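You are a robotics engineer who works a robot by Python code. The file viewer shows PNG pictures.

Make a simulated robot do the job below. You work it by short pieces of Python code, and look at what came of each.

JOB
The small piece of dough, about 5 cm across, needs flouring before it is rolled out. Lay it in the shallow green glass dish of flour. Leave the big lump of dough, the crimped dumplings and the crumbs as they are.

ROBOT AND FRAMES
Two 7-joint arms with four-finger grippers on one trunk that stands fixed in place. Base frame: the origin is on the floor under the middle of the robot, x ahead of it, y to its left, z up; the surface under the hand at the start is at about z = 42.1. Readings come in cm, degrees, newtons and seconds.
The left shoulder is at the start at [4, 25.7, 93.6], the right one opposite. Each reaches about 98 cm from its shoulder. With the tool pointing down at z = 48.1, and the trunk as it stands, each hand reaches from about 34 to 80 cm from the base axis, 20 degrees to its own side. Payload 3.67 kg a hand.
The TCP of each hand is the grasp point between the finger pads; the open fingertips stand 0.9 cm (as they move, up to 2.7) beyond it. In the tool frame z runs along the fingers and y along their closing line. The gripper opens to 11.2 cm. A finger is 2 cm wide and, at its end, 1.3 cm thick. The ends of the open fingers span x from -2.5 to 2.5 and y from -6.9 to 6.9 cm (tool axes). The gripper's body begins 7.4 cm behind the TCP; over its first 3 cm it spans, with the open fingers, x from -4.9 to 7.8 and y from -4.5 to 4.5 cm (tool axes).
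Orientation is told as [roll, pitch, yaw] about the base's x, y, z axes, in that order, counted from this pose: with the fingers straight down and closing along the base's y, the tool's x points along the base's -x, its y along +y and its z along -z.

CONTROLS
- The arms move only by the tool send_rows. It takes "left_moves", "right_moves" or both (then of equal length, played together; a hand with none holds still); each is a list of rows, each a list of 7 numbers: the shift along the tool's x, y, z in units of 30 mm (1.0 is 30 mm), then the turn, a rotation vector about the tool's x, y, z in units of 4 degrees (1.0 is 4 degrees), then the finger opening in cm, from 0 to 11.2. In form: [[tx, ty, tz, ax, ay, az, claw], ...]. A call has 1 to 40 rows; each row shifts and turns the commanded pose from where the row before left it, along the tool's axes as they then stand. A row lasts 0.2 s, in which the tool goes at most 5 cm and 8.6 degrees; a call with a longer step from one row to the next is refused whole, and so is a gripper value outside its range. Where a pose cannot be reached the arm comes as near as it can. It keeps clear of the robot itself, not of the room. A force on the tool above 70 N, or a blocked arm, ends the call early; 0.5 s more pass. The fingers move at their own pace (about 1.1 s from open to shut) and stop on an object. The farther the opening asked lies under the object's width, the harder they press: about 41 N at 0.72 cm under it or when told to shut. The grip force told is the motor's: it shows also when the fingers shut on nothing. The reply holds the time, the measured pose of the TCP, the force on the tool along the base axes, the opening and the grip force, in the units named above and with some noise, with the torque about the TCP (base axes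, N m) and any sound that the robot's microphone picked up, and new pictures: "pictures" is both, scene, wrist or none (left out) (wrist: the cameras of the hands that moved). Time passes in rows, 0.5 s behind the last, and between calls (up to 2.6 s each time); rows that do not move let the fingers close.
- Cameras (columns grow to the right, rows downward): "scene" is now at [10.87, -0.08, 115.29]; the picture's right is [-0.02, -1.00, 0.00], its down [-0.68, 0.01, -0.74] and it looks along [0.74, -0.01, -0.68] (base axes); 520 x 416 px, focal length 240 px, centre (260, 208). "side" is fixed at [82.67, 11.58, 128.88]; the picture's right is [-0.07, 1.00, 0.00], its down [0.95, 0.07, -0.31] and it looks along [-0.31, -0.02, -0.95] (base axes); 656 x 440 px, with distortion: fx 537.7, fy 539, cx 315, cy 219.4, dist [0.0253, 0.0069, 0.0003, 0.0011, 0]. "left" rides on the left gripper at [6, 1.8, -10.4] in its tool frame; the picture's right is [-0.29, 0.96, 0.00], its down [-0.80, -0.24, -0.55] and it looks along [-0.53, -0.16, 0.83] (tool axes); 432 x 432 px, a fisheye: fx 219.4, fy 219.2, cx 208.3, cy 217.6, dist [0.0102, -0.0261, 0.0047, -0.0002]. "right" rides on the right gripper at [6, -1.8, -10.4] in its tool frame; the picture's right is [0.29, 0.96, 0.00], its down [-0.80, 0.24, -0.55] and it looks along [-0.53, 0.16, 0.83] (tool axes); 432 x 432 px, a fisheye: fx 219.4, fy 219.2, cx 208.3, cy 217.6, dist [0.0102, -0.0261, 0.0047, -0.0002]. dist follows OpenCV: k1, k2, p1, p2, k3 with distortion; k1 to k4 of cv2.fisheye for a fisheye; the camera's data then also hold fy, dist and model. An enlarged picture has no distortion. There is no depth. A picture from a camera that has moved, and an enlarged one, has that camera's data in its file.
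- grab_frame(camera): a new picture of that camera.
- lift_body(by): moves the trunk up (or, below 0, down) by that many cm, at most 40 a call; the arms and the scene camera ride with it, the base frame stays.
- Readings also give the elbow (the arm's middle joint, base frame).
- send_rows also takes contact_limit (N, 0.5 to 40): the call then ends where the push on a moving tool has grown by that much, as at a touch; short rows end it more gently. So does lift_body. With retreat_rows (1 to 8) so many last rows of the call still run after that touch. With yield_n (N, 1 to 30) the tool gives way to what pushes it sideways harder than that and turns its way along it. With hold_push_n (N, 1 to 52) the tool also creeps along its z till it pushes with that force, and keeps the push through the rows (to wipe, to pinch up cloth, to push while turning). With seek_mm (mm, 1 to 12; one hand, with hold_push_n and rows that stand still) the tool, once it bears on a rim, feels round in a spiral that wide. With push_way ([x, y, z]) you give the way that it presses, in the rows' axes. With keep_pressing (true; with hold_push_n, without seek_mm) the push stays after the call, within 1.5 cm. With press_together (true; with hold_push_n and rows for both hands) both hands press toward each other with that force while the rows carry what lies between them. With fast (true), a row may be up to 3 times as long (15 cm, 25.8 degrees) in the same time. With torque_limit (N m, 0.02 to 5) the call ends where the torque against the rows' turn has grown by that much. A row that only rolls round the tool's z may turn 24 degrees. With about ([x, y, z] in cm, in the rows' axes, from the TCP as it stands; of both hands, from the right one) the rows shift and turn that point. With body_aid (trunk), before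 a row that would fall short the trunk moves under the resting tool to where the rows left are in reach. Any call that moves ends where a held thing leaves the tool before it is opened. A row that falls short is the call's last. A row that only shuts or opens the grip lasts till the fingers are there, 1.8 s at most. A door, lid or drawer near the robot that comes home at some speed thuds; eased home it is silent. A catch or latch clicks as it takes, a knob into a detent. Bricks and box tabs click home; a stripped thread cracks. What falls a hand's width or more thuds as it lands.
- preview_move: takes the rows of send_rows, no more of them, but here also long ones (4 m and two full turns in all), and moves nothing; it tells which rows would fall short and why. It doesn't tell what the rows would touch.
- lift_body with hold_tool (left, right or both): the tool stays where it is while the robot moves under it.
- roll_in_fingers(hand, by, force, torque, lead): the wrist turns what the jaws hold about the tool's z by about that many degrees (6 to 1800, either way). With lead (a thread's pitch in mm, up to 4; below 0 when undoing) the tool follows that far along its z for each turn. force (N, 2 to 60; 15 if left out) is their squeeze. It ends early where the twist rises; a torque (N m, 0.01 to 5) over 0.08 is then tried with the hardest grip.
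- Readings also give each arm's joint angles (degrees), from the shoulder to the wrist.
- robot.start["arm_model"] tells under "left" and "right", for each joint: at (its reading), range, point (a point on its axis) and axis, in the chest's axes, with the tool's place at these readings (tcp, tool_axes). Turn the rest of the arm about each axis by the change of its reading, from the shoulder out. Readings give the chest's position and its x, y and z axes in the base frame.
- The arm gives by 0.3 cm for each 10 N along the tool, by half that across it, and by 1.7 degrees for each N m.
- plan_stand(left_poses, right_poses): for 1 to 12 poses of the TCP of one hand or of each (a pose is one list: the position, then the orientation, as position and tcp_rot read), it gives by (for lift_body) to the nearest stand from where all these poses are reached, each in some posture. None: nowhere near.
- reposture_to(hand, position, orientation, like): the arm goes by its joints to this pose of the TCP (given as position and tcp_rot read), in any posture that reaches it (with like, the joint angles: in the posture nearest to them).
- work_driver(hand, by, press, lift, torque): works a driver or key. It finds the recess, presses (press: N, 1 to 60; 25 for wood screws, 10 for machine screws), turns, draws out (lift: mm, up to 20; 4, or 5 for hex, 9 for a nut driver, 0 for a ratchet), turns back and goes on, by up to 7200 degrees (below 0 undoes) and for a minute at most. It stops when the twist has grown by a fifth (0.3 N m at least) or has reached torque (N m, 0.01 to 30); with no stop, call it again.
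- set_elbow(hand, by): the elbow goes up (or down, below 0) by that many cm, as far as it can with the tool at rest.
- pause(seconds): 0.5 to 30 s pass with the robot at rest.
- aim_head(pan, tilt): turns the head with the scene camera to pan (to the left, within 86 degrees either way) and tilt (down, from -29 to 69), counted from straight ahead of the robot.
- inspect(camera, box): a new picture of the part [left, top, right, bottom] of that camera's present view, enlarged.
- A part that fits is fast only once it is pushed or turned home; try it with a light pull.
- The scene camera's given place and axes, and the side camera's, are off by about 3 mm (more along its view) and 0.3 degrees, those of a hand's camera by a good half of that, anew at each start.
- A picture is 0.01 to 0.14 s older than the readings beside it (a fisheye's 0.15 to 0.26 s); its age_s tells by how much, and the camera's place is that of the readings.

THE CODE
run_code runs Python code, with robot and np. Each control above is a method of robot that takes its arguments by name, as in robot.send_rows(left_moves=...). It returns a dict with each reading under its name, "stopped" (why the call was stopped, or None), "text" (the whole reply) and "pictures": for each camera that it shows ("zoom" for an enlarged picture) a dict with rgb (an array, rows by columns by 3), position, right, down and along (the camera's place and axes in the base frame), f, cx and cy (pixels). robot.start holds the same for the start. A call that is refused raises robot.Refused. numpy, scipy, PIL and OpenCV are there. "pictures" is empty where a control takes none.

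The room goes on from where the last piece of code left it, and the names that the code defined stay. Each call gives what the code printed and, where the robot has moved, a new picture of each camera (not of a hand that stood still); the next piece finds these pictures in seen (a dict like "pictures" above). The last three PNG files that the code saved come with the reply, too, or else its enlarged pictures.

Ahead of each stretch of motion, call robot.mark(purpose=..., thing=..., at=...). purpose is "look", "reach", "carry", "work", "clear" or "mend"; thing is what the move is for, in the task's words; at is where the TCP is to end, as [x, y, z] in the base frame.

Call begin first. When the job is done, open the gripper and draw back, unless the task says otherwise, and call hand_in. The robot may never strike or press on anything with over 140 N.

Request:
begin()

```text
The code runs in /workdir/runs/start0.
t: 0.0
left_position: [56.18, 33.75, 66.13]
left_tcp_rot: [0.0, 0.2, -0.1]
left_ft_force: [-0.4, -0.1, 0.3]
left_ft_torque: [0.02, 0.01, -0.04]
left_finger_gap: 11.2
left_finger_force: 0.0
left_joint angles: [46.1, 54.0, -41.0, 101.4, 67.7, -104.5, 33.8]
left_elbow: [21.67, 52.83, 79.9]
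right_position: [54.96, -16.65, 62.28]
right_tcp_rot: [0.0, 0.1, 0.0]
right_ft_force: [-0.2, 0.2, 0.2]
right_ft_torque: [0.01, -0.01, -0.01]
right_finger_gap: 11.23
right_finger_force: 0.0
right_joint angles: [84.7, 45.5, -95.5, 102.8, -95.9, 81.7, -122.1]
right_elbow: [30.63, -48.49, 90.72]
trunk travel left (down, up): [-5.7, 45.6]
chest position: [0.47, 0.09, 93.47]
chest axes: [[1.0, 0.0004, -0.0047], [-0.0004, 1.0, -0.0005], [0.0047, 0.0005, 1.0]]
head pan, tilt: [-1.0, 42.3]
at 0 s; pictures: scene, right, left, side
```

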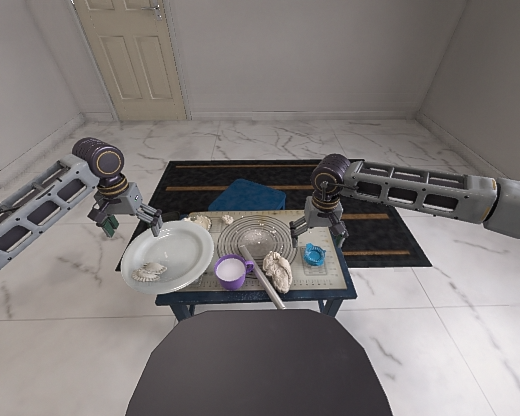

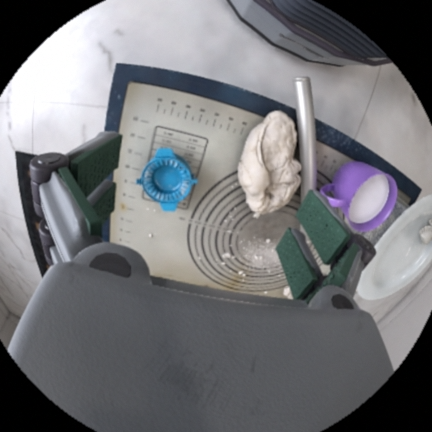

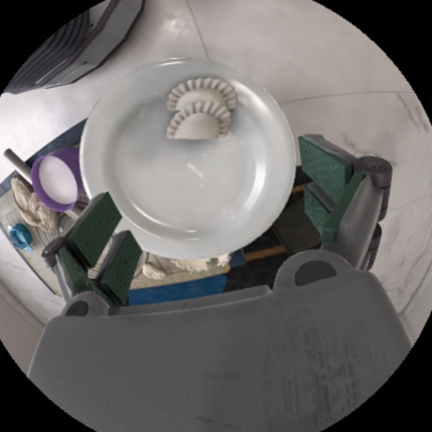

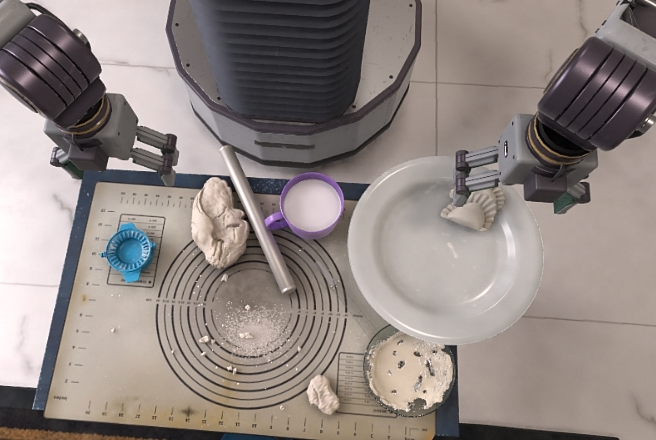

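```python
from PIL import Image
a=robot.inspect(camera="side",box=[290,310,470,440])
b=robot.inspect(camera="scene",box=[175,195,255,255])
c=robot.inspect(camera="side",box=[285,355,365,435])
for n,r in zip("abc",(a,b,c)):
    p=r['pictures']['zoom']; Image.fromarray(p['rgb']).save(n+'.png')
    print({k:v for k,v in p.items() if k!='rgb'},p['rgb'].shape)
print(robot.start.keys())
for k,p in robot.start['pictures'].items(): print(k,{k:v for k,v in p.items() if k!='rgb'})
```

```text
{'position': array([ 82.67,  11.58, 128.88]), 'right': array([-0.074 ,  0.9973,  0.    ]), 'down': array([ 0.9469,  0.0702, -0.3136]), 'along': array([-0.3128, -0.0232, -0.9495]), 'f': 1849.8, 'cx': 105.3, 'cy': -309.8, 'age_s': 0.063} (444, 656, 3)
{'position': array([ 1.0870e+01, -8.0000e-02,  1.1529e+02]), 'right': array([-1.760e-02, -9.998e-01,  6.000e-04]), 'down': array([-0.6765,  0.0114, -0.7363]), 'along': array([ 0.7362, -0.0134, -0.6766]), 'f': 1561.1, 'cx': 552.5, 'cy': 97.5, 'age_s': 0.051} (416, 520, 3)
{'position': array([ 82.67,  11.58, 128.88]), 'right': array([-0.074 ,  0.9973,  0.    ]), 'down': array([ 0.9469,  0.0702, -0.3136]), 'along': array([-0.3128, -0.0232, -0.9495]), 'f': 3015.1, 'cx': 272.1, 'cy': -756.9, 'age_s': 0.063} (444, 656, 3)
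dict_keys(['stopped', 'text', 't', 'left_position', 'left_tcp_rot', 'left_ft_force', 'left_ft_torque', 'left_finger_gap', 'left_finger_force', 'left_joint angles', 'left_elbow', 'right_position', 'right_tcp_rot', 'right_ft_force', 'right_ft_torque', 'right_finger_gap', 'right_finger_force', 'right_joint angles', 'right_elbow', 'trunk travel left (down, up)', 'chest position', 'chest axes', 'head pan, tilt', 'pictures', 'arm_model'])
scene {'position': array([ 1.0870e+01, -8.0000e-02,  1.1529e+02]), 'right': array([-1.760e-02, -9.998e-01,  6.000e-04]), 'down': array([-0.6765,  0.0114, -0.7363]), 'along': array([ 0.7362, -0.0134, -0.6766]), 'f': 240.2, 'cx': 260.0, 'cy': 208.0, 'age_s': 0.051}
right {'position': array([ 48.94, -18.39,  72.67]), 'right': array([-2.884e-01,  9.575e-01, -4.000e-04]), 'down': array([0.7966, 0.2402, 0.5548]), 'along': array([ 0.5313,  0.1597, -0.832 ]), 'f': 219.4, 'cx': 208.3, 'cy': 217.6, 'fy': 219.2, 'dist': array([ 0.0102, -0.0261,  0.0047, -0.0002]), 'model': 'fisheye', 'age_s': 0.186}
left {'position': array([50.14, 35.59, 76.63]), 'right': array([ 2.884e-01,  9.575e-01, -9.000e-04]), 'down': array([ 0.798 , -0.2398,  0.5527]), 'along': array([ 0.5291, -0.16  , -0.8334]), 'f': 219.4, 'cx': 208.3, 'cy': 217.6, 'fy': 219.2, 'dist': array([ 0.0102, -0.0261,  0.0047, -0.0002]), 'model': 'fisheye', 'age_s': 0.226}
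side {'position': array([ 82.67,  11.58, 128.88]), 'right': array([-0.074 ,  0.9973,  0.    ]), 'down': array([ 0.9469,  0.0702, -0.3136]), 'along': array([-0.3128, -0.0232, -0.9495]), 'f': 537.7, 'cx': 315.0, 'cy': 219.4, 'fy': 539.0, 'dist': array([0.0253, 0.0069, 0.0003, 0.0011, 0.    ]), 'model': 'radial', 'age_s': 0.063}
at 0 s; pictures: a.png, b.png, c.png
```

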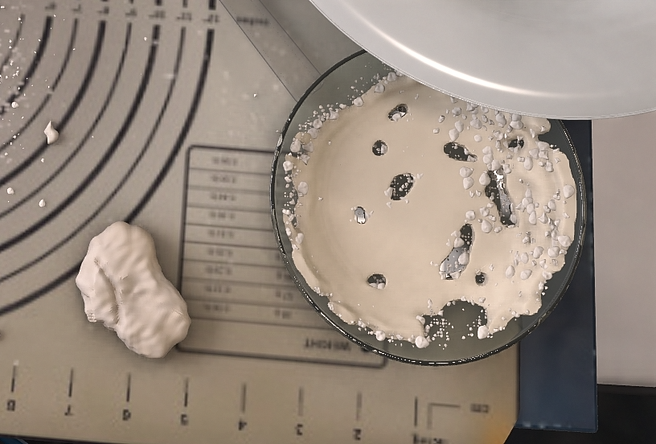

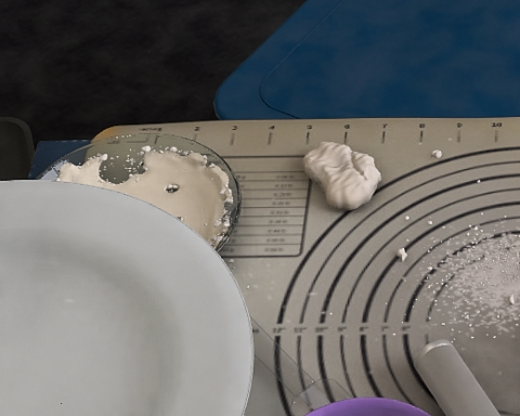

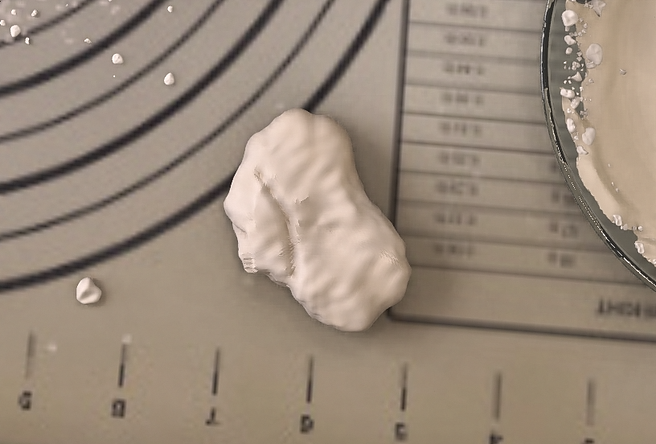

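```python
import cv2
from scipy.spatial.transform import Rotation as Rot
def ray(p,u,v):
    fx=p['f'];fy=p.get('fy',fx)
    K=np.array([[fx,0,p['cx']],[0,fy,p['cy']],[0,0,1.]])
    pt=np.array([[[u,v]]],float)
    if p.get('model')=='fisheye': x,y=cv2.fisheye.undistortPoints(pt,K,np.array(p['dist']))[0,0]
    elif 'dist' in p: x,y=cv2.undistortPoints(pt,K,np.array(p['dist']))[0,0]
    else: x,y=(u-p['cx'])/fx,(v-p['cy'])/fy
    d=x*p['right']+y*p['down']+p['along']
    return np.array(p['position']),d/np.linalg.norm(d)
def onz(p,u,v,z):
    o,d=ray(p,u,v); return o+d*(z-o[2])/d[2]
def tri(*rs):
    A=0;B=0
    for o,d in rs:
        M=np.eye(3)-np.outer(d,d);A=A+M;B=B+M@o
    X=np.linalg.solve(A,B)
    return X.round(2),[round(float(np.linalg.norm(np.cross(X-o,d))),2) for o,d in rs]
def proj(p,X):
    X=np.atleast_2d(X)-p['position']
    c=np.stack([X@p['right'],X@p['down'],X@p['along']],1)
    fx=p['f'];fy=p.get('fy',fx)
    K=np.array([[fx,0,p['cx']],[0,fy,p['cy']],[0,0,1.]])
    if p.get('model')=='fisheye': return cv2.fisheye.projectPoints(c[None],np.zeros(3),np.zeros(3),K,np.array(p['dist']))[0][0]
    return cv2.projectPoints(c,np.zeros(3),np.zeros(3),K,np.array(p.get('dist',np.zeros(5))))[0][:,0]
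A,B,C=[r['pictures']['zoom'] for r in (a,b,c)]
S=robot.start['pictures']
print('crumb',tri(ray(C,88,291),ray(B,437,154)))
print('crumb',tri(ray(A,52,132),ray(B,402,254)))
print('corner',tri(ray(A,190,147),ray(B,302,255)))
print('dough',tri(ray(C,315,222),ray(B,343,175)))
for uv in [(298,110),(355,330),(225,205),(410,275),(355,170),(243,268),(290,290),(390,220)]: print(uv,onz(C,*uv,43.6).round(2))
for z in (44,45,46,47):
    print(z,[onz(A,*uv,z).round(1) for uv in [(271,205),(586,205),(430,365)]],[onz(B,*uv,z).round(1) for uv in [(242,200),(150,134)]])
d=robot.inspect(camera="side",box=[335,140,565,360])
e=robot.inspect(camera="scene",box=[110,200,240,304])
f=robot.inspect(camera="left",box=[110,200,270,320])
for n,r in zip("def",(d,e,f)):
    p=r['pictures']['zoom']; Image.fromarray(p['rgb']).save(n+'.png')
```

```text
crumb (array([84.4 ,  6.47, 42.71]), [0.26, 0.26])
crumb (array([75.61,  8.34, 42.73]), [0.29, 0.29])
corner (array([75.8 , 14.6 , 42.55]), [0.33, 0.33])
dough (array([82.19, 12.45, 43.1 ]), [0.25, 0.25])
(298, 110) [79.29 12.04 43.6 ]
(355, 330) [84.8  13.95 43.6 ]
(225, 205) [81.89 10.25 43.6 ]
(410, 275) [83.31 15.33 43.6 ]
(355, 170) [80.73 13.68 43.6 ]
(243, 268) [83.46 10.86 43.6 ]
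(290, 290) [83.92 12.15 43.6 ]
(390, 220) [81.95 14.71 43.6 ]
44 [array([78.1, 18.6, 44. ]), array([77.1, 32.5, 44. ]), array([84.2, 25.7, 44. ])] [array([79.2, 18.2, 44. ]), array([85.3, 25.1, 44. ])]
45 [array([78.1, 18.5, 45. ]), array([77.1, 32.3, 45. ]), array([84.2, 25.6, 45. ])] [array([78.3, 18. , 45. ]), array([84.3, 24.7, 45. ])]
46 [array([78.2, 18.4, 46. ]), array([77.2, 32. , 46. ]), array([84.2, 25.4, 46. ])] [array([77.3, 17.7, 46. ]), array([83.3, 24.3, 46. ])]
47 [array([78.3, 18.3, 47. ]), array([77.3, 31.8, 47. ]), array([84.2, 25.2, 47. ])] [array([76.4, 17.5, 47. ]), array([82.2, 24. , 47. ])]
at 0 s; pictures: d.png, e.png, f.png
```

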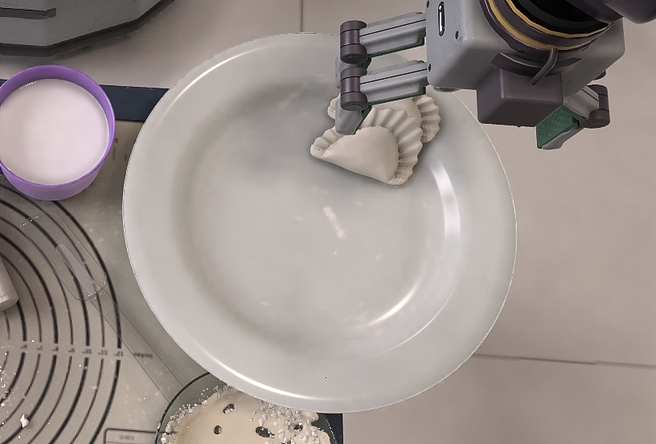

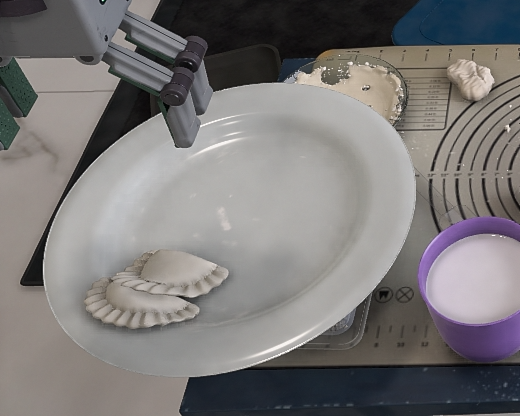

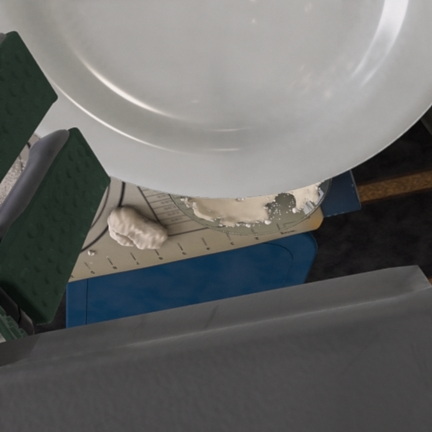

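```python
from scipy.optimize import least_squares
D,E,F=[r['pictures']['zoom'] for r in (d,e,f)]
def fit(obs,x0,tilt=False):
    def res(x):
        out=[]
        for p,pts in obs:
            for uv in pts:
                o,dd=ray(p,*uv)
                n=np.array([x[4],x[5],1]) if tilt else np.array([0,0,1.])
                t=((x[:3]-o)@n)/(dd@n)
                out.append(np.linalg.norm(o+t*dd-x[:3])-x[3])
        return out
    r=least_squares(res,x0); return r.x.round(2),np.round(r.fun,2)
obs=[(D,[(122,215),(517,230),(330,413),(300,32),(215,378),(165,96),(477,353)]),
     (E,[(43,270),(416,185),(270,83),(170,376),(300,343),(392,125),(100,170)]),
     (S['left'],[(190,58),(295,165),(80,150),(190,259)])]
print(fit(obs,np.array([60,30,52,13.])))
print(fit(obs,np.array([60,30,52,13.,0,0]),True))
obs2=[(A,[(271,205),(586,205),(430,365),(310,88),(310,308),(540,322),(360,51),(565,128)]),(B,[(242,200),(150,134),(205,146),(80,148),(45,172),(228,238)]),(F,[(260,230),(170,196),(328,190)])]
print(fit(obs2,np.array([77,25,45,7.])))
print(tri(ray(A,376,281),ray(B,172,188)))
print(tri(ray(C,315,222),ray(B,343,175),ray(F,137,228)))
print(tri(ray(C,88,291),ray(B,437,154),ray(F,92,252)))
print(robot.start['arm_model'])
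g=robot.inspect(camera="scene",box=[213,207,243,231])
Image.fromarray(g['pictures']['zoom']['rgb']).save('g.png')
h=robot.inspect(camera="left",box=[135,250,175,290])
Image.fromarray(h['pictures']['zoom']['rgb']).save('h.png')
i=robot.inspect(camera="side",box=[430,20,656,240])
Image.fromarray(i['pictures']['zoom']['rgb']).save('i.png')
```

```text
(array([59.7 , 29.15, 50.73, 14.58]), array([-0.24,  0.34, -0.1 ,  0.25, -0.13, -0.21,  0.34, -0.04,  0.25,
        0.3 , -0.17, -0.25,  0.35, -1.04,  0.28,  0.24,  0.07, -0.22]))
(array([5.975e+01, 2.941e+01, 5.059e+01, 1.473e+01, 1.000e-02, 6.000e-02]), array([-0.07,  0.37, -0.35,  0.12, -0.16, -0.22,  0.14, -0.06,  0.44,
        0.42, -0.3 ,  0.09,  0.24, -0.57,  0.11,  0.24, -0.16, -0.29]))
(array([77.39, 25.28, 44.66,  6.99]), array([-0.22,  0.07, -0.15, -0.13, -0.09, -0.07, -0.04,  0.1 ,  0.32,
        0.28,  0.4 ,  0.16, -0.16,  0.06, -0.49, -0.08,  0.03]))
(array([80.98, 23.21, 43.36]), [0.2, 0.2])
(array([82.29, 12.55, 42.79]), [0.22, 0.35, 0.17])
(array([84.52,  6.53, 42.4 ]), [0.23, 0.35, 0.17])
{'left': {'at': [46.09, 53.99, -41.02, 101.39, 67.71, -104.46, 33.76], 'range': [[-66.0, 170.0], [-23.0, 147.0], [-147.0, 147.0], [2.0, 144.0], [-164.0, 164.0], [-115.0, 115.0], [-172.0, 172.0]], 'point': [[3.56, 18.06, 0.12], [3.56, 25.6, 0.12], [8.05, 34.13, -4.15], [21.44, 52.79, -13.54], [33.64, 48.23, -11.44], [55.46, 33.61, -4.49], [55.5, 33.62, -9.99]], 'axis': [[0.0, -1.0, -0.0005], [0.6902, -0.0004, 0.7236], [-0.4255, -0.8091, 0.4054], [-0.0113, -0.4431, -0.8964], [-0.8031, 0.5381, -0.2559], [-0.5555, -0.8315, -0.005], [-0.0081, -0.0006, 1.0]], 'slides': [False, False, False, False, False, False, False], 'tcp': [55.64, 33.63, -26.64], 'tool_axes': [[-1.0, -0.0003, -0.0081], [-0.0003, 1.0, 0.0006], [0.0081, 0.0006,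 -1.0]]}, 'right': {'at': [84.66, 45.52, -95.45, 102.8, -95.92, 81.71, -122.11], 'range': [[-66.0, 170.0], [-23.0, 147.0], [-147.0, 147.0], [2.0, 144.0], [-164.0, 164.0], [-115.0, 115.0], [-172.0, 172.0]], 'point': [[3.56, -18.16, 0.1], [3.56, -25.7, 0.09], [10.92, -33.23, -0.56], [30.35, -48.53, -2.6], [39.79, -39.56, -4.7], [54.11, -16.78, -8.48], [54.16, -16.78, -13.98]], 'axis': [[0.0, -1.0, -0.0005], [-0.0884, 0.0005, -0.9961], [0.6979, -0.7135, -0.0623], [0.1556, 0.0661, 0.9856], [0.5271, 0.8383, -0.1394], [-0.847, 0.5315, -0.0066], [0.0082, 0.0006, -1.0]], 'slides': [False, False, False, False, False, False, False], 'tcp': [54.3, -16.77, -30.63], 'tool_axes': [[-1.0, -0.0001, -0.0082], [-0.0001, 1.0, 0.0006], [0.0082, 0.0006, -1.0]]}}
at 0 s; pictures: g.png, h.png, i.png
```

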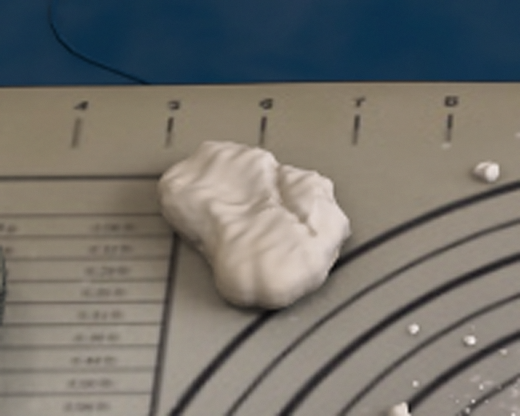

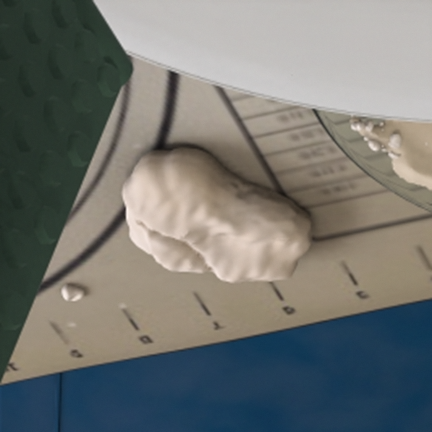

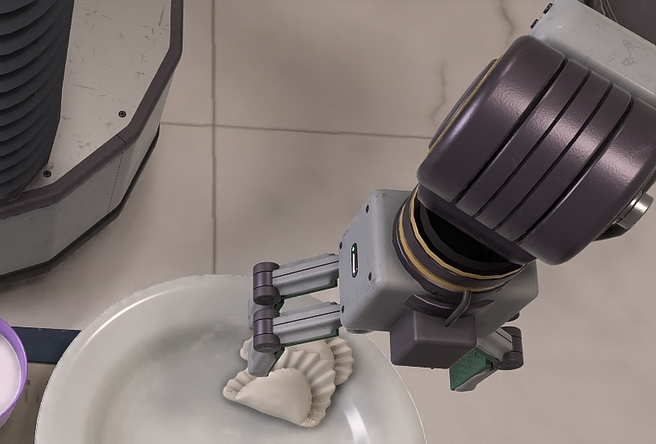

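```python
R0=np.diag([-1.,1,-1])
def Rm(rpy): return Rot.from_euler('xyz',rpy,degrees=True).as_matrix()@R0
def rpy(R): return Rot.from_matrix(R@R0).as_euler('xyz',degrees=True)
st=robot.start
P0=np.array(st['left_position']);RL=Rm(st['left_tcp_rot'])
def toolx(p,u,v,x,P,R):
    o,d=ray(p,u,v);o=R.T@(o-P);d=R.T@d
    return (o+d*(x-o[0])/d[0]).round(2)
for uv in [(373,165),(300,136),(355,158),(316,272),(390,175),(106,192),(65,238),(50,255),(80,307)]:
    print(uv,toolx(S['left'],*uv,2.5,P0,RL))
j=robot.inspect(camera="scene",box=[80,170,180,250])
k=robot.inspect(camera="scene",box=[275,190,360,258])
l=robot.inspect(camera="left",box=[260,110,420,300])
for n,r in zip("jkl",(j,k,l)):
    p=r['pictures']['zoom']; Image.fromarray(p['rgb']).resize((p['rgb'].shape[1]*2,p['rgb'].shape[0]*2),Image.LANCZOS).save(n+'.png')
```

```text
(373, 165) [ 2.5   7.14 -4.11]
(300, 136) [2.5  5.98 0.89]
(355, 158) [ 2.5   6.84 -3.23]
(316, 272) [ 2.5   3.01 -7.81]
(390, 175) [ 2.5   7.25 -5.05]
(106, 192) [ 2.5  -5.83  0.79]
(65, 238) [ 2.5  -6.43 -3.57]
(50, 255) [ 2.5  -6.75 -4.72]
(80, 307) [ 2.5  -2.91 -7.72]
at 0 s; pictures: j.png, k.png, l.png
```

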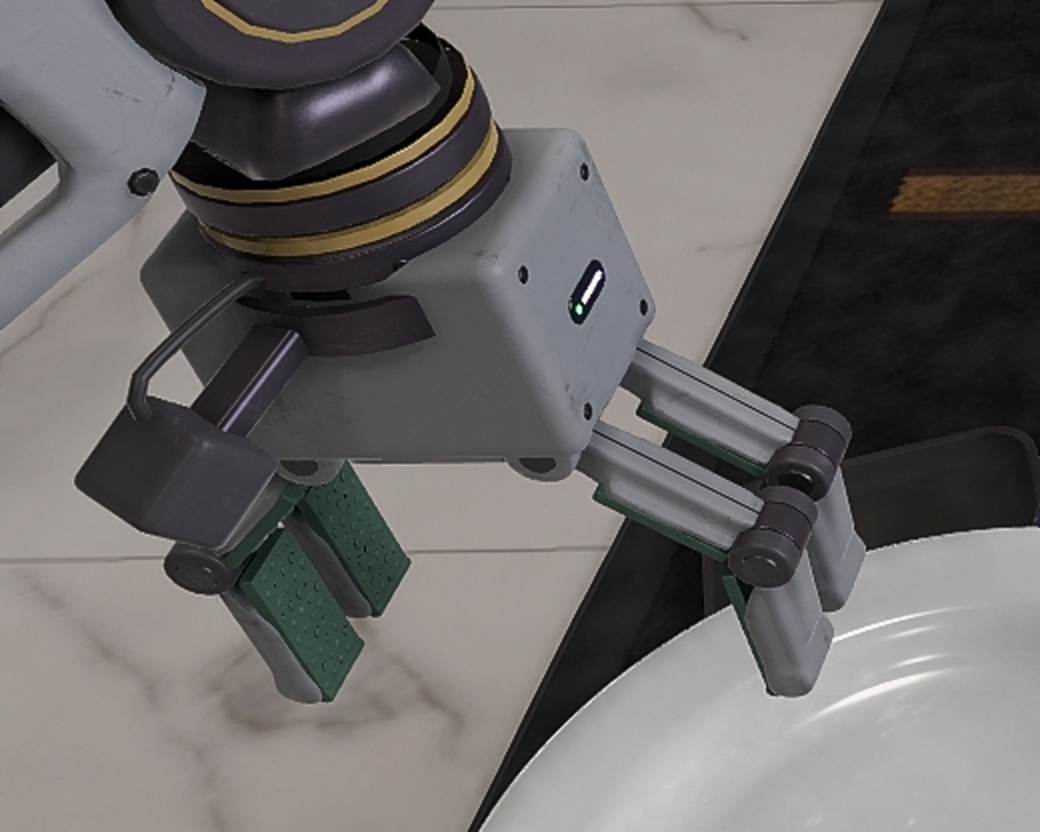

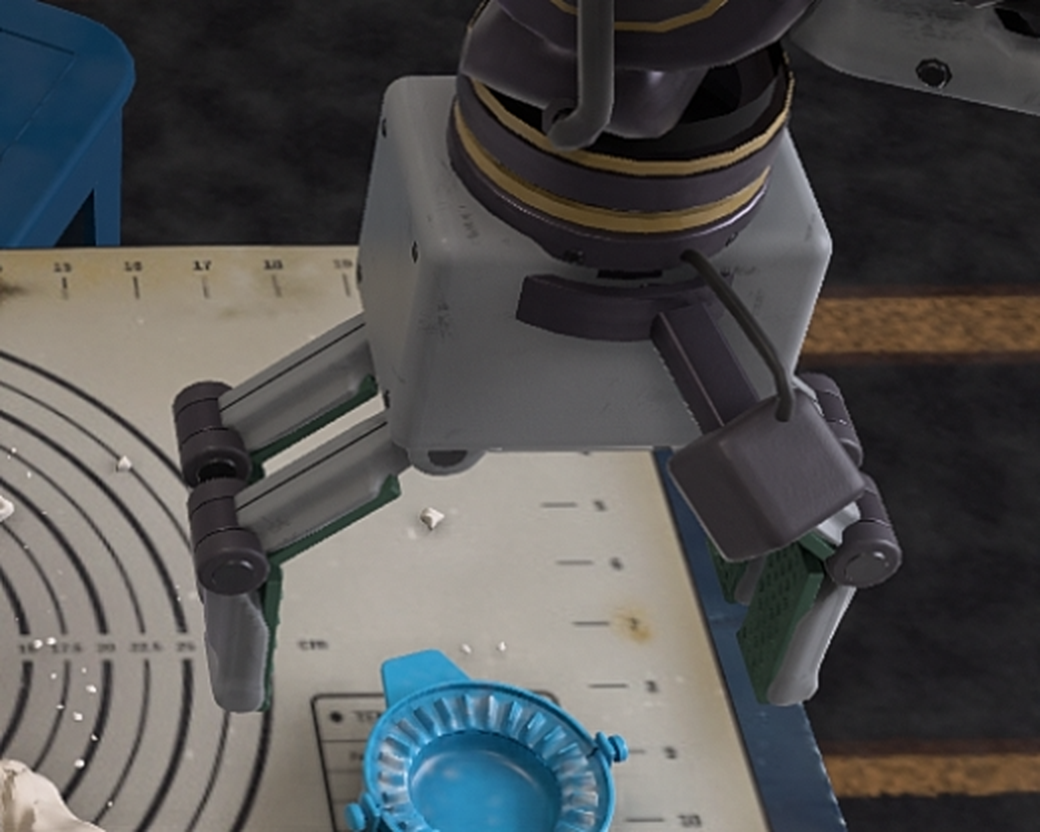

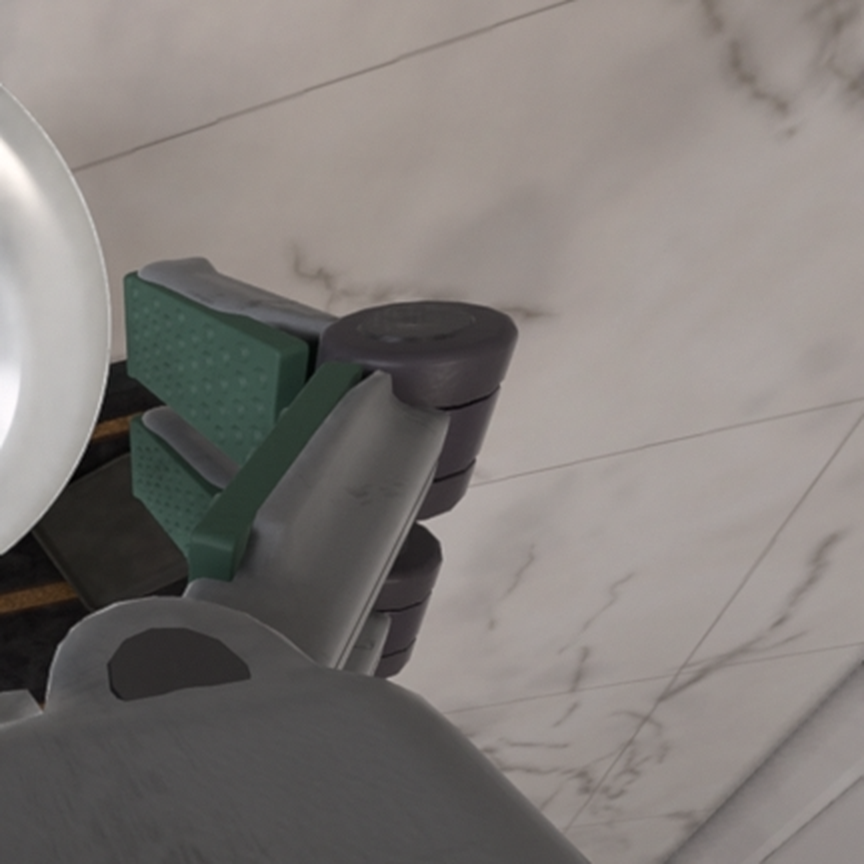

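```python
G,H=[r['pictures']['zoom'] for r in (g,h)]
def ortho(p,z,x0,x1,y0,y1,s):
    xs=np.arange(x1,x0,-1/s);ys=np.arange(y1,y0,-1/s)
    X,Y=np.meshgrid(xs,ys,indexing='ij')
    uv=proj(p,np.stack([X.ravel(),Y.ravel(),np.full(X.size,z)],1)).reshape(*X.shape,2).astype(np.float32)
    im=cv2.remap(p['rgb'],uv[...,0],uv[...,1],cv2.INTER_LINEAR).copy()
    st_=1 if s>25 else 5
    for x in range(int(x0),int(x1)+1):
        if x%st_==0:
            cv2.putText(im,str(x),(0,int((x1-x)*s)),0,0.35,(255,0,0))
            for y in range(int(y0),int(y1)+1):
                if y%st_==0: cv2.circle(im,(int((y1-y)*s),int((x1-x)*s)),1,(255,0,0),-1)
    for y in range(int(y0),int(y1)+1):
        if y%st_==0: cv2.putText(im,str(y),(int((y1-y)*s),10),0,0.35,(255,0,0))
    return im
Image.fromarray(np.hstack([ortho(p,42.2,76,89,5,19,34) for p in (C,G,H)])).save('o1.png')
LL=robot.inspect(camera="left",box=[65,40,310,285])['pictures']['zoom']
Image.fromarray(np.hstack([ortho(p,50.6,42,80,11,47,13) for p in (D,E,LL)])).save('o2.png')
for t,y,r_ in [(20,25,0),(25,25,0),(28,25,0),(30,25,0),(35,25,0),(20,15,0),(25,15,0),(20,25,-6),(22,25,-6),(25,25,-6)]:
    print(t,y,r_,robot.plan_stand(left_poses=[[82.1,12.6,45.8,r_,-t,y]])['text'])
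for t,y in [(5,-13),(10,-13),(15,-13),(20,-13)]:
    print(t,y,robot.plan_stand(left_poses=[[79,24.8,46.5,0,-t,y]])['text'])
print(Rm([0,-25,25]),Rm([-6,-25,25]))
```

```text
20 25 0 by: None
25 25 0 by: None
28 25 0 by: None
30 25 0 by: None
35 25 0 by: None
20 15 0 by: None
25 15 0 by: None
20 25 -6 by: None
22 25 -6 by: None
25 25 -6 by: None
5 -13 by: None
10 -13 by: None
15 -13 by: None
20 -13 by: None
[[-0.8213938  -0.42261826  0.38302222]
 [-0.38302222  0.90630779  0.1786062 ]
 [-0.42261826  0.         -0.90630779]] [[-0.8213938  -0.38026639  0.42509962]
 [-0.38302222  0.92001237  0.08289281]
 [-0.42261826 -0.09473496 -0.90134294]]
at 0 s; pictures: scene, side, o1.png, o2.png
```

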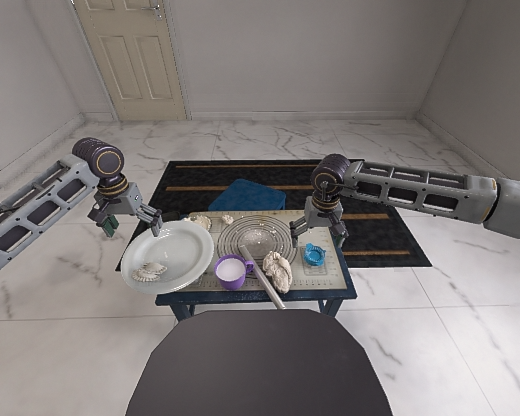

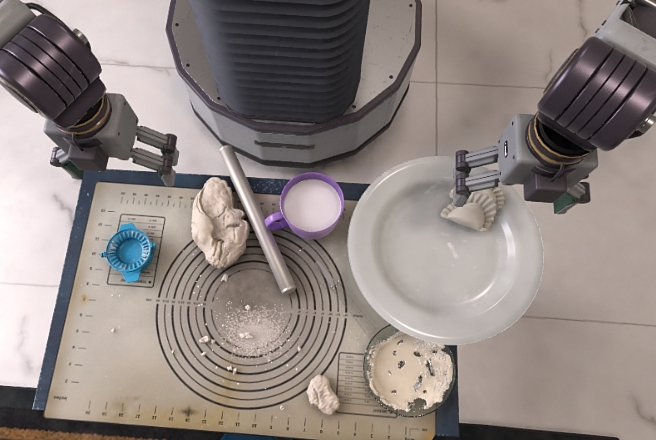

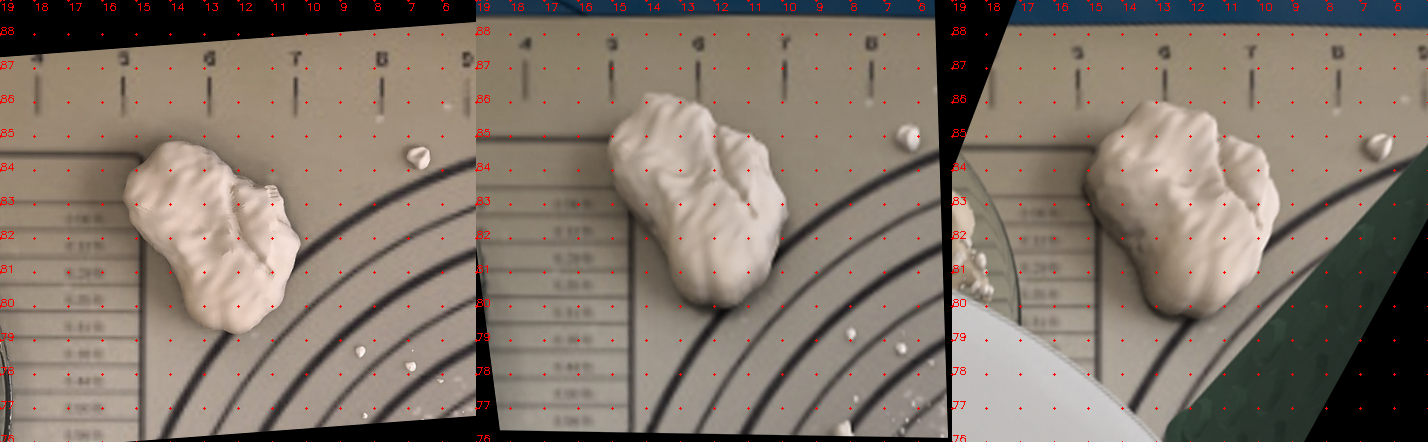

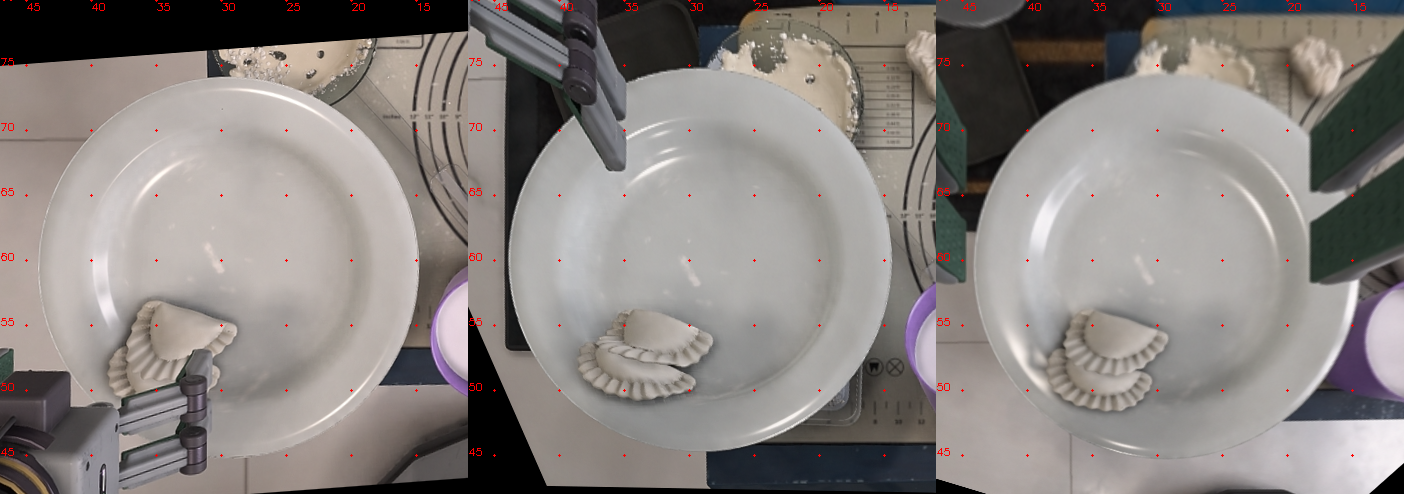

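```python
def row(Pa,Ra,Pb,Rb,g):
    t=Ra.T@(np.array(Pb)-Pa)/3.0
    w=Rot.from_matrix(Ra.T@Rb).as_rotvec(degrees=True)/4
    return [*map(float,t),*map(float,w),float(g)]
def prev(poses,P=None,R=None):
    P=P0 if P is None else P;R=RL if R is None else R
    rows=[]
    for q in poses:
        Pb=np.array(q[:3],float);Rb=Rm(q[3:6]);rows.append(row(P,R,Pb,Rb,6));P,R=Pb,Rb
    return robot.preview_move(left_moves=rows)
for t,y in [(20,25),(30,25),(35,25),(40,25),(45,25),(50,25),(30,0),(35,0),(40,0)]:
    print(t,y,prev([[82.1,12.6,45.8,0,-t,y]])['text'],robot.plan_stand(left_poses=[[82.1,12.6,45.8,0,-t,y]])['text'])
for t,y in [(5,-13),(10,-13),(15,-13),(20,-13),(25,-13),(30,-13)]:
    print(t,y,prev([[79,24.8,46.5,0,-t,y]])['text'],robot.plan_stand(left_poses=[[79,24.8,46.5,0,-t,y]])['text'])
```

```text
20 25 left hand would fall short: row 1 (row 1: the arm is stretched; short by 3.0 cm and 3.0 degrees; no clear posture reaches the last pose from here; with body_aid the robot looks for a place from which the rows are in reach) by: None
30 25 left hand would fall short: row 1 (row 1: the arm is stretched; short by 0.6 cm and 1.0 degrees; the last pose is in reach with the trunk moved by -5.0 cm; with body_aid the robot looks for a place from which the rows are in reach) by: None
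35 25 every row is in reach by: None
40 25 every row is in reach by: None
45 25 every row is in reach by: None
50 25 every row is in reach by: None
30 0 every row is in reach by: None
35 0 every row is in reach by: None
40 0 every row is in reach by: None
5 -13 left hand would fall short: row 1 (row 1: the arm is stretched; short by 2.1 cm and 1.0 degrees; no clear posture reaches the last pose from here; it does with the tool turned by [-7.0, -29.0, 0.0] degrees about the base axes; with body_aid the robot looks for a place from which the rows are in reach) by: None
10 -13 every row is in reach by: None
15 -13 every row is in reach by: None
20 -13 every row is in reach by: None
25 -13 every row is in reach by: 0.0
30 -13 every row is in reach by: 0.0
at 0 s; pictures: scene, side
```

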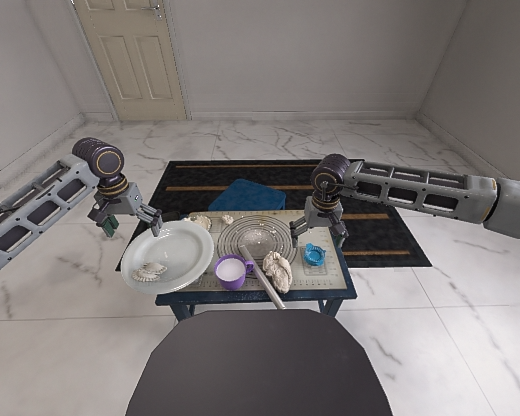

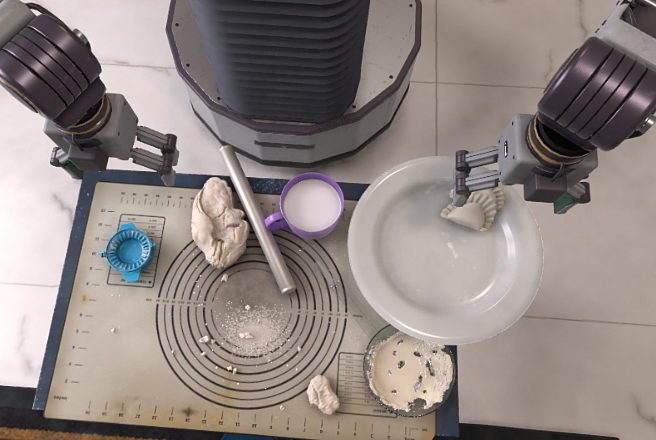

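```python
def tipz(g): return -2.8+np.sqrt(5.5**2-(g/2-1.5)**2)
def gpts(g):
    pts=[];tz=tipz(g);ky=g/2+1.4;kz=tz-5
    for s in(-1,1):
        for x in np.linspace(-2.6,2.6,5):
            for a_ in np.linspace(0,1,8):
                pts.append([x,s*g/2,tz-5*a_]);pts.append([x,s*(g/2+1.3+0.9*a_),tz-5*a_])
                for w in(-.85,.85): pts.append([x,s*(ky+(2.9-ky)*a_+w),kz+(-7.8-kz)*a_])
    for z in np.linspace(-14.5,-7.4,8):
        for y in np.linspace(-4.5,4.5,10):
            pts+= [[3.2,y,z],[-4.9 if abs(y)<2.6 else -3.2,y,z]]
        for x in np.linspace(-3.2,3.2,7): pts+=[[x,4.5,z],[x,-4.5,z]]
    r_=np.array([-.29,.96,0]);d_=np.array([-.8,-.24,-.55]);al=np.array([-.53,-.16,.83])
    for u in(-1.7,0,1.7):
        for v in(-1.7,0,1.7):
            for w in(0,1.5,3): pts.append(np.array([6,1.8,-10.4])+u*r_+v*d_-w*al)
    for z in np.linspace(-27,-14,8):
        for an in np.linspace(0,6.28,12): pts.append([5*np.cos(an),5*np.sin(an),z])
    return np.array(pts)
GP={}
def plate_d(W):
    r=np.hypot(W[:,0]-59.6,W[:,1]-29.3)-14.65
    dz=np.maximum(W[:,2]-50.8,0)+np.maximum(np.where(r>-3,49.8+r*0.6,42)-W[:,2],0)
    return np.hypot(np.maximum(r,0),dz)
def clear(P,R,g):
    g=round(g,1)
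    if g not in GP: GP[g]=gpts(g)
    dd=plate_d(GP[g]@R.T+P);i_=dd.argmin()
    return dd[i_],GP[g][i_]
SH=np.array([4.03,25.7,88.1])
def reach(P,R): return np.linalg.norm(P-22.15*R[:,2]-SH)
DC=np.array([82.2,12.6,43.0])
def grasp(t,y,r_,xo=1.2,zl=42.4):
    R=Rot.from_euler('ZXY',[y,r_,-t],degrees=True).as_matrix()@R0
    low=min((R@np.array([2.5,s*yy,2.7]))[2] for s in(-1,1) for yy in(1.9,3.1))
    z=zl-low
    # dough centre at tool x=xo,y=0
    zz=(DC[2]-z-R[2,0]*xo)/R[2,2]
    off=np.array([xo,0,zz]);return DC-R@off,R,off
for t,y,r_ in [(24,22,0),(26,22,0),(28,22,0),(30,22,0),(32,22,0),(26,22,-4),(24,22,-4),(26,18,-3),(28,20,-3)]:
    P,R,off=grasp(t,y,r_,0.9)
    print('grasp',t,y,r_,P.round(2),off.round(2),'reach',reach(P,R).round(1),'clear',clear(P,R,6)[0].round(1))
P,R,off=grasp(28,20,-3,0.9)
nrm=R.T@np.array([0,0,1.])
out=[]
for y in range(-30,100,10):
  for t in (8,12,16,20,24,28,32):
    for r_ in (-6,-3,0,3,6,9):
      Rp=Rot.from_euler('ZXY',[y,r_,-t],degrees=True).as_matrix()@R0
      tilt=np.degrees(np.arccos(np.clip((Rp@nrm)[2],-1,1)))
      for dx,dy in [(0,0),(1,-.3),(1.5,-.4),(2,-.5),(1.5,-1.3),(1,-1),(1,-1.8),(2.4,-.8),(1.8,-1.8)]:
        Pp=np.array([77.4+dx,25.3+dy,44.1+2.5*np.sin(np.radians(tilt))])-Rp@off
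        rc=reach(Pp,Rp)
        if rc<74.9: out.append([y,t,r_,dx,dy,tilt,rc,clear(Pp,Rp,5.0)[0]])
out=np.array(out);np.set_printoptions(suppress=True,linewidth=150)
for tm in (1,5,9,13,17,21):
  for om in (1.6,2.1,2.6):
    o=out[(out[:,5]<tm)&(np.hypot(out[:,3],out[:,4])<om)]
    print(tm,om,o[np.argsort(-o[:,7])[:2]].round(1).tolist())
```

```text
grasp 24 22 0 [81.92 12.49 45.88] [0.9  0.   2.76] reach 74.8 clear 5.7
grasp 26 22 0 [81.81 12.44 45.92] [0.9  0.   2.81] reach 74.2 clear 5.5
grasp 28 22 0 [81.69 12.39 45.96] [0.9  0.   2.87] reach 73.7 clear 5.4
grasp 30 22 0 [81.56 12.34 45.99] [0.9  0.   2.93] reach 73.2 clear 5.4
grasp 32 22 0 [81.44 12.29 46.01] [0.9  0.   2.99] reach 72.7 clear 5.4
grasp 26 22 -4 [81.63 12.6  46.13] [0.9  0.   3.05] reach 73.2 clear 4.8
grasp 24 22 -4 [81.75 12.65 46.09] [0.9  0.   2.99] reach 73.8 clear 5.0
grasp 26 18 -3 [81.67 12.6  46.08] [0.9  0.   2.99] reach 73.2 clear 4.2
grasp 28 20 -3 [81.54 12.53 46.12] [0.9  0.   3.05] reach 72.8 clear 4.4
1 1.6 [[70.0, 28.0, -3.0, 1.5, -0.4, 0.0, 74.0, 0.1], [-30.0, 28.0, -3.0, 0.0, 0.0, 0.0, 68.1, 0.0]]
1 2.1 [[70.0, 28.0, -3.0, 2.0, -0.5, 0.0, 74.4, 0.6], [70.0, 28.0, -3.0, 1.5, -1.3, 0.0, 74.1, 0.4]]
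1 2.6 [[70.0, 28.0, -3.0, 2.4, -0.8, 0.0, 74.9, 1.1], [70.0, 28.0, -3.0, 1.8, -1.8, 0.0, 74.5, 0.8]]
5 1.6 [[-10.0, 24.0, 0.0, 1.5, -0.4, 5.0, 68.7, 0.5], [-10.0, 24.0, -3.0, 1.5, -0.4, 4.0, 68.9, 0.5]]
5 2.1 [[-10.0, 24.0, 0.0, 2.0, -0.5, 5.0, 69.2, 0.9], [-10.0, 24.0, -3.0, 2.0, -0.5, 4.0, 69.4, 0.8]]
5 2.6 [[-20.0, 24.0, -6.0, 2.4, -0.8, 5.0, 70.9, 1.3], [-10.0, 24.0, 0.0, 2.4, -0.8, 5.0, 69.5, 1.3]]
9 1.6 [[-10.0, 20.0, -6.0, 1.5, -0.4, 8.5, 70.5, 1.0], [-10.0, 20.0, 0.0, 1.5, -0.4, 8.5, 70.0, 1.0]]
9 2.1 [[-10.0, 20.0, -3.0, 2.0, -0.5, 8.0, 70.7, 1.5], [-10.0, 20.0, 0.0, 2.0, -0.5, 8.5, 70.5, 1.5]]
9 2.6 [[-10.0, 20.0, 0.0, 2.4, -0.8, 8.5, 70.9, 1.9], [-10.0, 20.0, -3.0, 2.4, -0.8, 8.0, 71.1, 1.9]]
13 1.6 [[-10.0, 16.0, 0.0, 1.5, -0.4, 12.4, 71.5, 1.7], [-10.0, 16.0, -3.0, 1.5, -0.4, 12.0, 71.7, 1.6]]
13 2.1 [[-10.0, 16.0, 0.0, 2.0, -0.5, 12.4, 71.9, 2.1], [-10.0, 16.0, -6.0, 2.0, -0.5, 12.3, 72.4, 2.1]]
13 2.6 [[-10.0, 16.0, 0.0, 2.4, -0.8, 12.4, 72.3, 2.5], [-10.0, 16.0, -6.0, 2.4, -0.8, 12.3, 72.8, 2.5]]
17 1.6 [[-10.0, 12.0, -6.0, 1.5, -0.4, 16.2, 73.5, 2.2], [-10.0, 12.0, -3.0, 1.5, -0.4, 16.0, 73.2, 2.2]]
17 2.1 [[-10.0, 12.0, -3.0, 2.0, -0.5, 16.0, 73.7, 2.7], [-10.0, 12.0, -6.0, 2.0, -0.5, 16.2, 73.9, 2.7]]
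17 2.6 [[-10.0, 12.0, 0.0, 2.4, -0.8, 16.3, 73.8, 3.1], [-10.0, 12.0, -3.0, 2.4, -0.8, 16.0, 74.1, 3.1]]
21 1.6 [[-10.0, 8.0, 3.0, 1.5, -0.4, 20.9, 74.3, 2.7], [-10.0, 8.0, 0.0, 1.5, -0.4, 20.2, 74.5, 2.7]]
21 2.1 [[-10.0, 8.0, 3.0, 2.0, -0.5, 20.9, 74.8, 3.2], [-20.0, 8.0, 3.0, 2.0, -0.5, 20.9, 74.7, 2.9]]
21 2.6 [[-20.0, 8.0, 3.0, 1.8, -1.8, 20.9, 74.5, 3.3], [-10.0, 8.0, 3.0, 2.0, -0.5, 20.9, 74.8, 3.2]]
at 0 s; pictures: none, as the robot has not moved
```

```python
from scipy.spatial.transform import Slerp
from math import comb
def state(r): return np.array(r['left_position'],float),Rm(r['left_tcp_rot'])
def path(ctrl,Ra,Rb,n,rot=(0,1)):
    ctrl=np.array(ctrl,float);m=len(ctrl)-1
    u=np.linspace(0,1,400)
    B_=sum(comb(m,i)*(u**i*(1-u)**(m-i))[:,None]*ctrl[i] for i in range(m+1))
    s=np.r_[0,np.cumsum(np.linalg.norm(np.diff(B_,axis=0),axis=1))];s/=s[-1]
    sl=Slerp([0,1],Rot.from_matrix([Ra,Rb]));out=[]
    for k_ in range(1,n+1):
        t=k_/n;e_=0.25*t+0.75*(3*t*t-2*t**3)
        out.append((np.array([np.interp(e_,s,B_[:,i]) for i in range(3)]),sl(np.clip((e_-rot[0])/(rot[1]-rot[0]),0,1)).as_matrix()))
    return out
def rows_of(P,R,poses,gs):
    rows=[];gs=np.broadcast_to(gs,len(poses))
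    for (Pb,Rb),g_ in zip(poses,gs):
        rows.append(row(P,R,Pb,Rb,g_));P,R=Pb,Rb
    return rows
DC=np.array([82.2,12.5,43.0])
Pg,Rg,off=grasp(28,25,-1,1.45)
print(Pg,rpy(Rg),reach(Pg,Rg),clear(Pg,Rg,6.2))
Ppre=Pg+np.array([-1.3,-0.6,4.5])
robot.mark(purpose="reach",thing="small piece of dough",at=Pg.round(1).tolist())
r=robot.lift_body(by=-5.5);print(r['text'])
P,R=state(r)
ps=path([P,[74,17,61],Ppre+[-1.2,-0.3,5],Ppre],R,Rg,16,rot=(0.05,0.92))
gs=np.interp(np.arange(16),[0,3,12,15],[11.2,11.2,6.2,6.2])
for (p_,r_),g_ in zip(ps,gs): print(p_.round(1),rpy(r_).round(0),round(clear(p_,r_,g_)[0],1),round(reach(p_,r_),1))
print(robot.preview_move(left_moves=rows_of(P,R,ps+[(Pg,Rg)],np.r_[gs,6.2]))['text'])
```

```text
[82.21485516 12.56492134 46.01119802] [ -1.13253754 -27.99536018  25.53166718] 74.24632149559851 (np.float64(6.1268807102656755), array([  8.457,   4.32 , -11.955]))
t: 1.3
left_position: [56.09, 33.72, 61.02]
left_tcp_rot: [-0.1, 0.2, -0.1]
left_ft_force: [-0.3, 0.0, -0.1]
left_ft_torque: [-0.03, 0.02, -0.03]
left_finger_gap: 11.2
left_finger_force: 0.2
left_joint angles: [46.2, 54.0, -41.0, 101.4, 67.9, -104.6, 33.8]
left_elbow: [21.45, 52.93, 74.21]
right_position: [54.73, -16.82, 57.11]
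right_tcp_rot: [-0.1, 0.1, 0.0]
right_ft_force: [-0.5, 0.0, 0.4]
right_ft_torque: [-0.02, 0.01, 0.0]
right_finger_gap: 11.23
right_finger_force: 0.0
right_joint angles: [84.9, 45.5, -95.5, 102.9, -95.8, 81.8, -122.1]
right_elbow: [30.77, -48.14, 85.7]
trunk travel left (down, up): [-0.2, 51.1]
chest position: [0.46, 0.04, 88.21]
chest axes: [[1.0, 0.0, -0.0044], [0.0, 1.0, -0.0005], [0.0044, 0.0005, 1.0]]
head pan, tilt: [-1.0, 42.3]
[56.7 33.1 61. ] [-0.  0. -0.] 9.3 53.5
[57.8 32.1 61. ] [-0. -0.  0.] 9.3 54.3
[59.2 30.8 61. ] [ 0. -2.  2.] 9.2 54.9
[60.9 29.2 60.9] [ 1. -4.  4.] 9.0 55.7
[62.9 27.4 60.7] [ 1. -6.  6.] 8.4 56.7
[65.  25.4 60.5] [ 1. -9.  8.] 7.8 57.9
[67.2 23.4 60.1] [  1. -12.  10.] 7.1 59.3
[69.5 21.3 59.6] [  1. -14.  13.] 6.4 60.9
[71.7 19.2 58.9] [  1. -17.  15.] 5.5 62.6
[73.9 17.2 58.1] [  1. -20.  18.] 4.4 64.4
[75.9 15.4 57. ] [  0. -22.  20.] 3.5 66.2
[77.7 14.  55.7] [ -0. -25.  22.] 4.6 67.9
[79.1 12.8 54.2] [ -1. -27.  24.] 5.9 69.4
[80.1 12.2 52.7] [ -1. -28.  26.] 6.4 70.6
[80.7 12.  51.4] [ -1. -28.  26.] 6.9 71.5
[80.9 12.  50.5] [ -1. -28.  26.] 7.1 71.9
every row is in reach
at 1 s; pictures: scene, right, left, side
```

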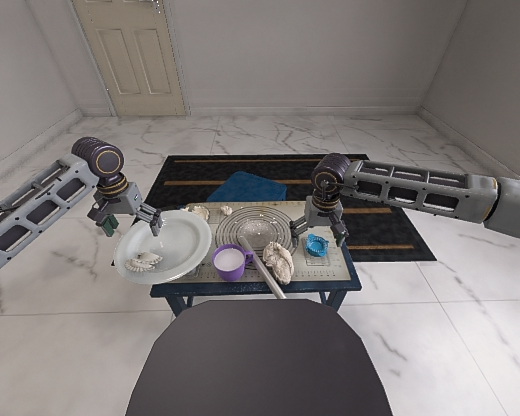

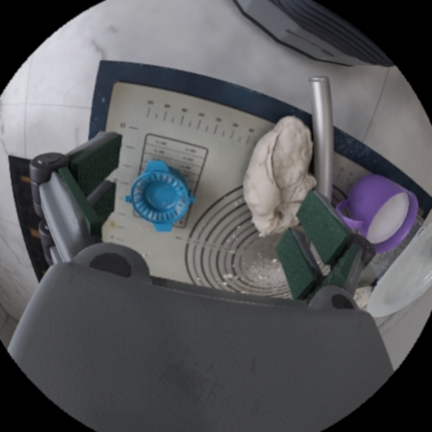

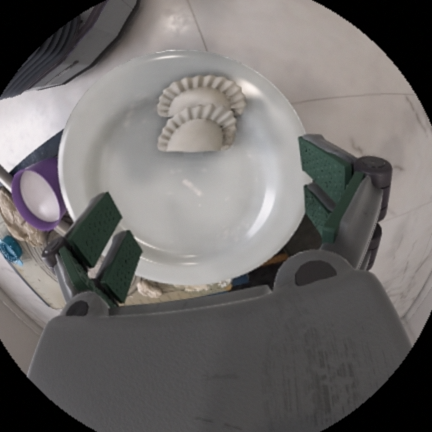

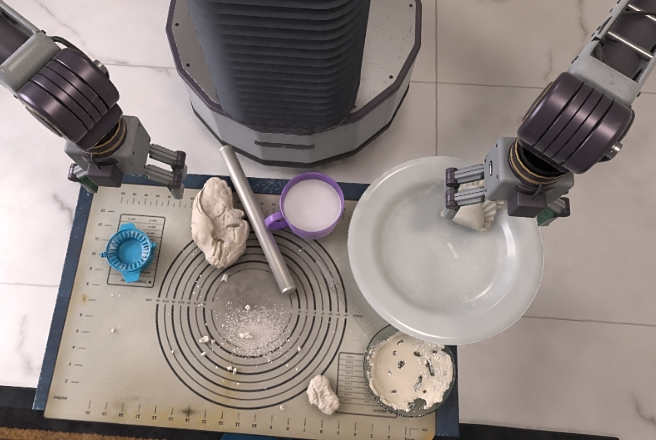

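```python
r=robot.send_rows(left_moves=rows_of(P,R,ps,gs),pictures="wrist");print(r['text'])
P,R=state(r)
z1=robot.inspect(camera="left",box=[110,90,330,310])['pictures']['zoom']
W1=robot.grab_frame(camera="left")['pictures']['left']
Image.fromarray(z1['rgb']).resize((864,864),Image.LANCZOS).save('z1.png')
Image.fromarray(np.hstack([ortho(p,42.3,74,89,4,20,30) for p in (C,W1,H)])).save('o1.png')
```

```text
t: 5.0
left_position: [81.24, 12.12, 50.41]
left_tcp_rot: [-1.0, -28.0, 25.7]
left_ft_force: [-0.5, -0.6, 0.7]
left_ft_torque: [0.01, -0.02, 0.03]
left_finger_gap: 6.16
left_finger_force: 0.1
left_joint angles: [62.2, 6.3, -58.1, 45.5, 27.1, -73.0, 61.1]
left_elbow: [36.2, 26.94, 73.24]
right_position: [54.93, -16.88, 56.98]
right_tcp_rot: [0.0, 0.1, 0.0]
right_ft_force: [0.3, -0.1, 0.1]
right_ft_torque: [-0.02, -0.01, 0.02]
right_finger_gap: 11.23
right_finger_force: 0.0
right_joint angles: [84.8, 45.5, -95.5, 102.8, -95.8, 81.7, -122.1]
right_elbow: [30.77, -48.14, 85.7]
left joints allow a turn about the tool's z of: [240.0, -120.0]
trunk travel left (down, up): [-0.2, 51.1]
chest position: [0.54, -0.07, 88.27]
chest axes: [[1.0, 0.0, -0.0055], [0.0, 1.0, 0.0008], [0.0055, -0.0008, 1.0]]
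head pan, tilt: [-1.0, 42.3]
at 5 s; pictures: scene, left, side, z1.png, o1.png
```

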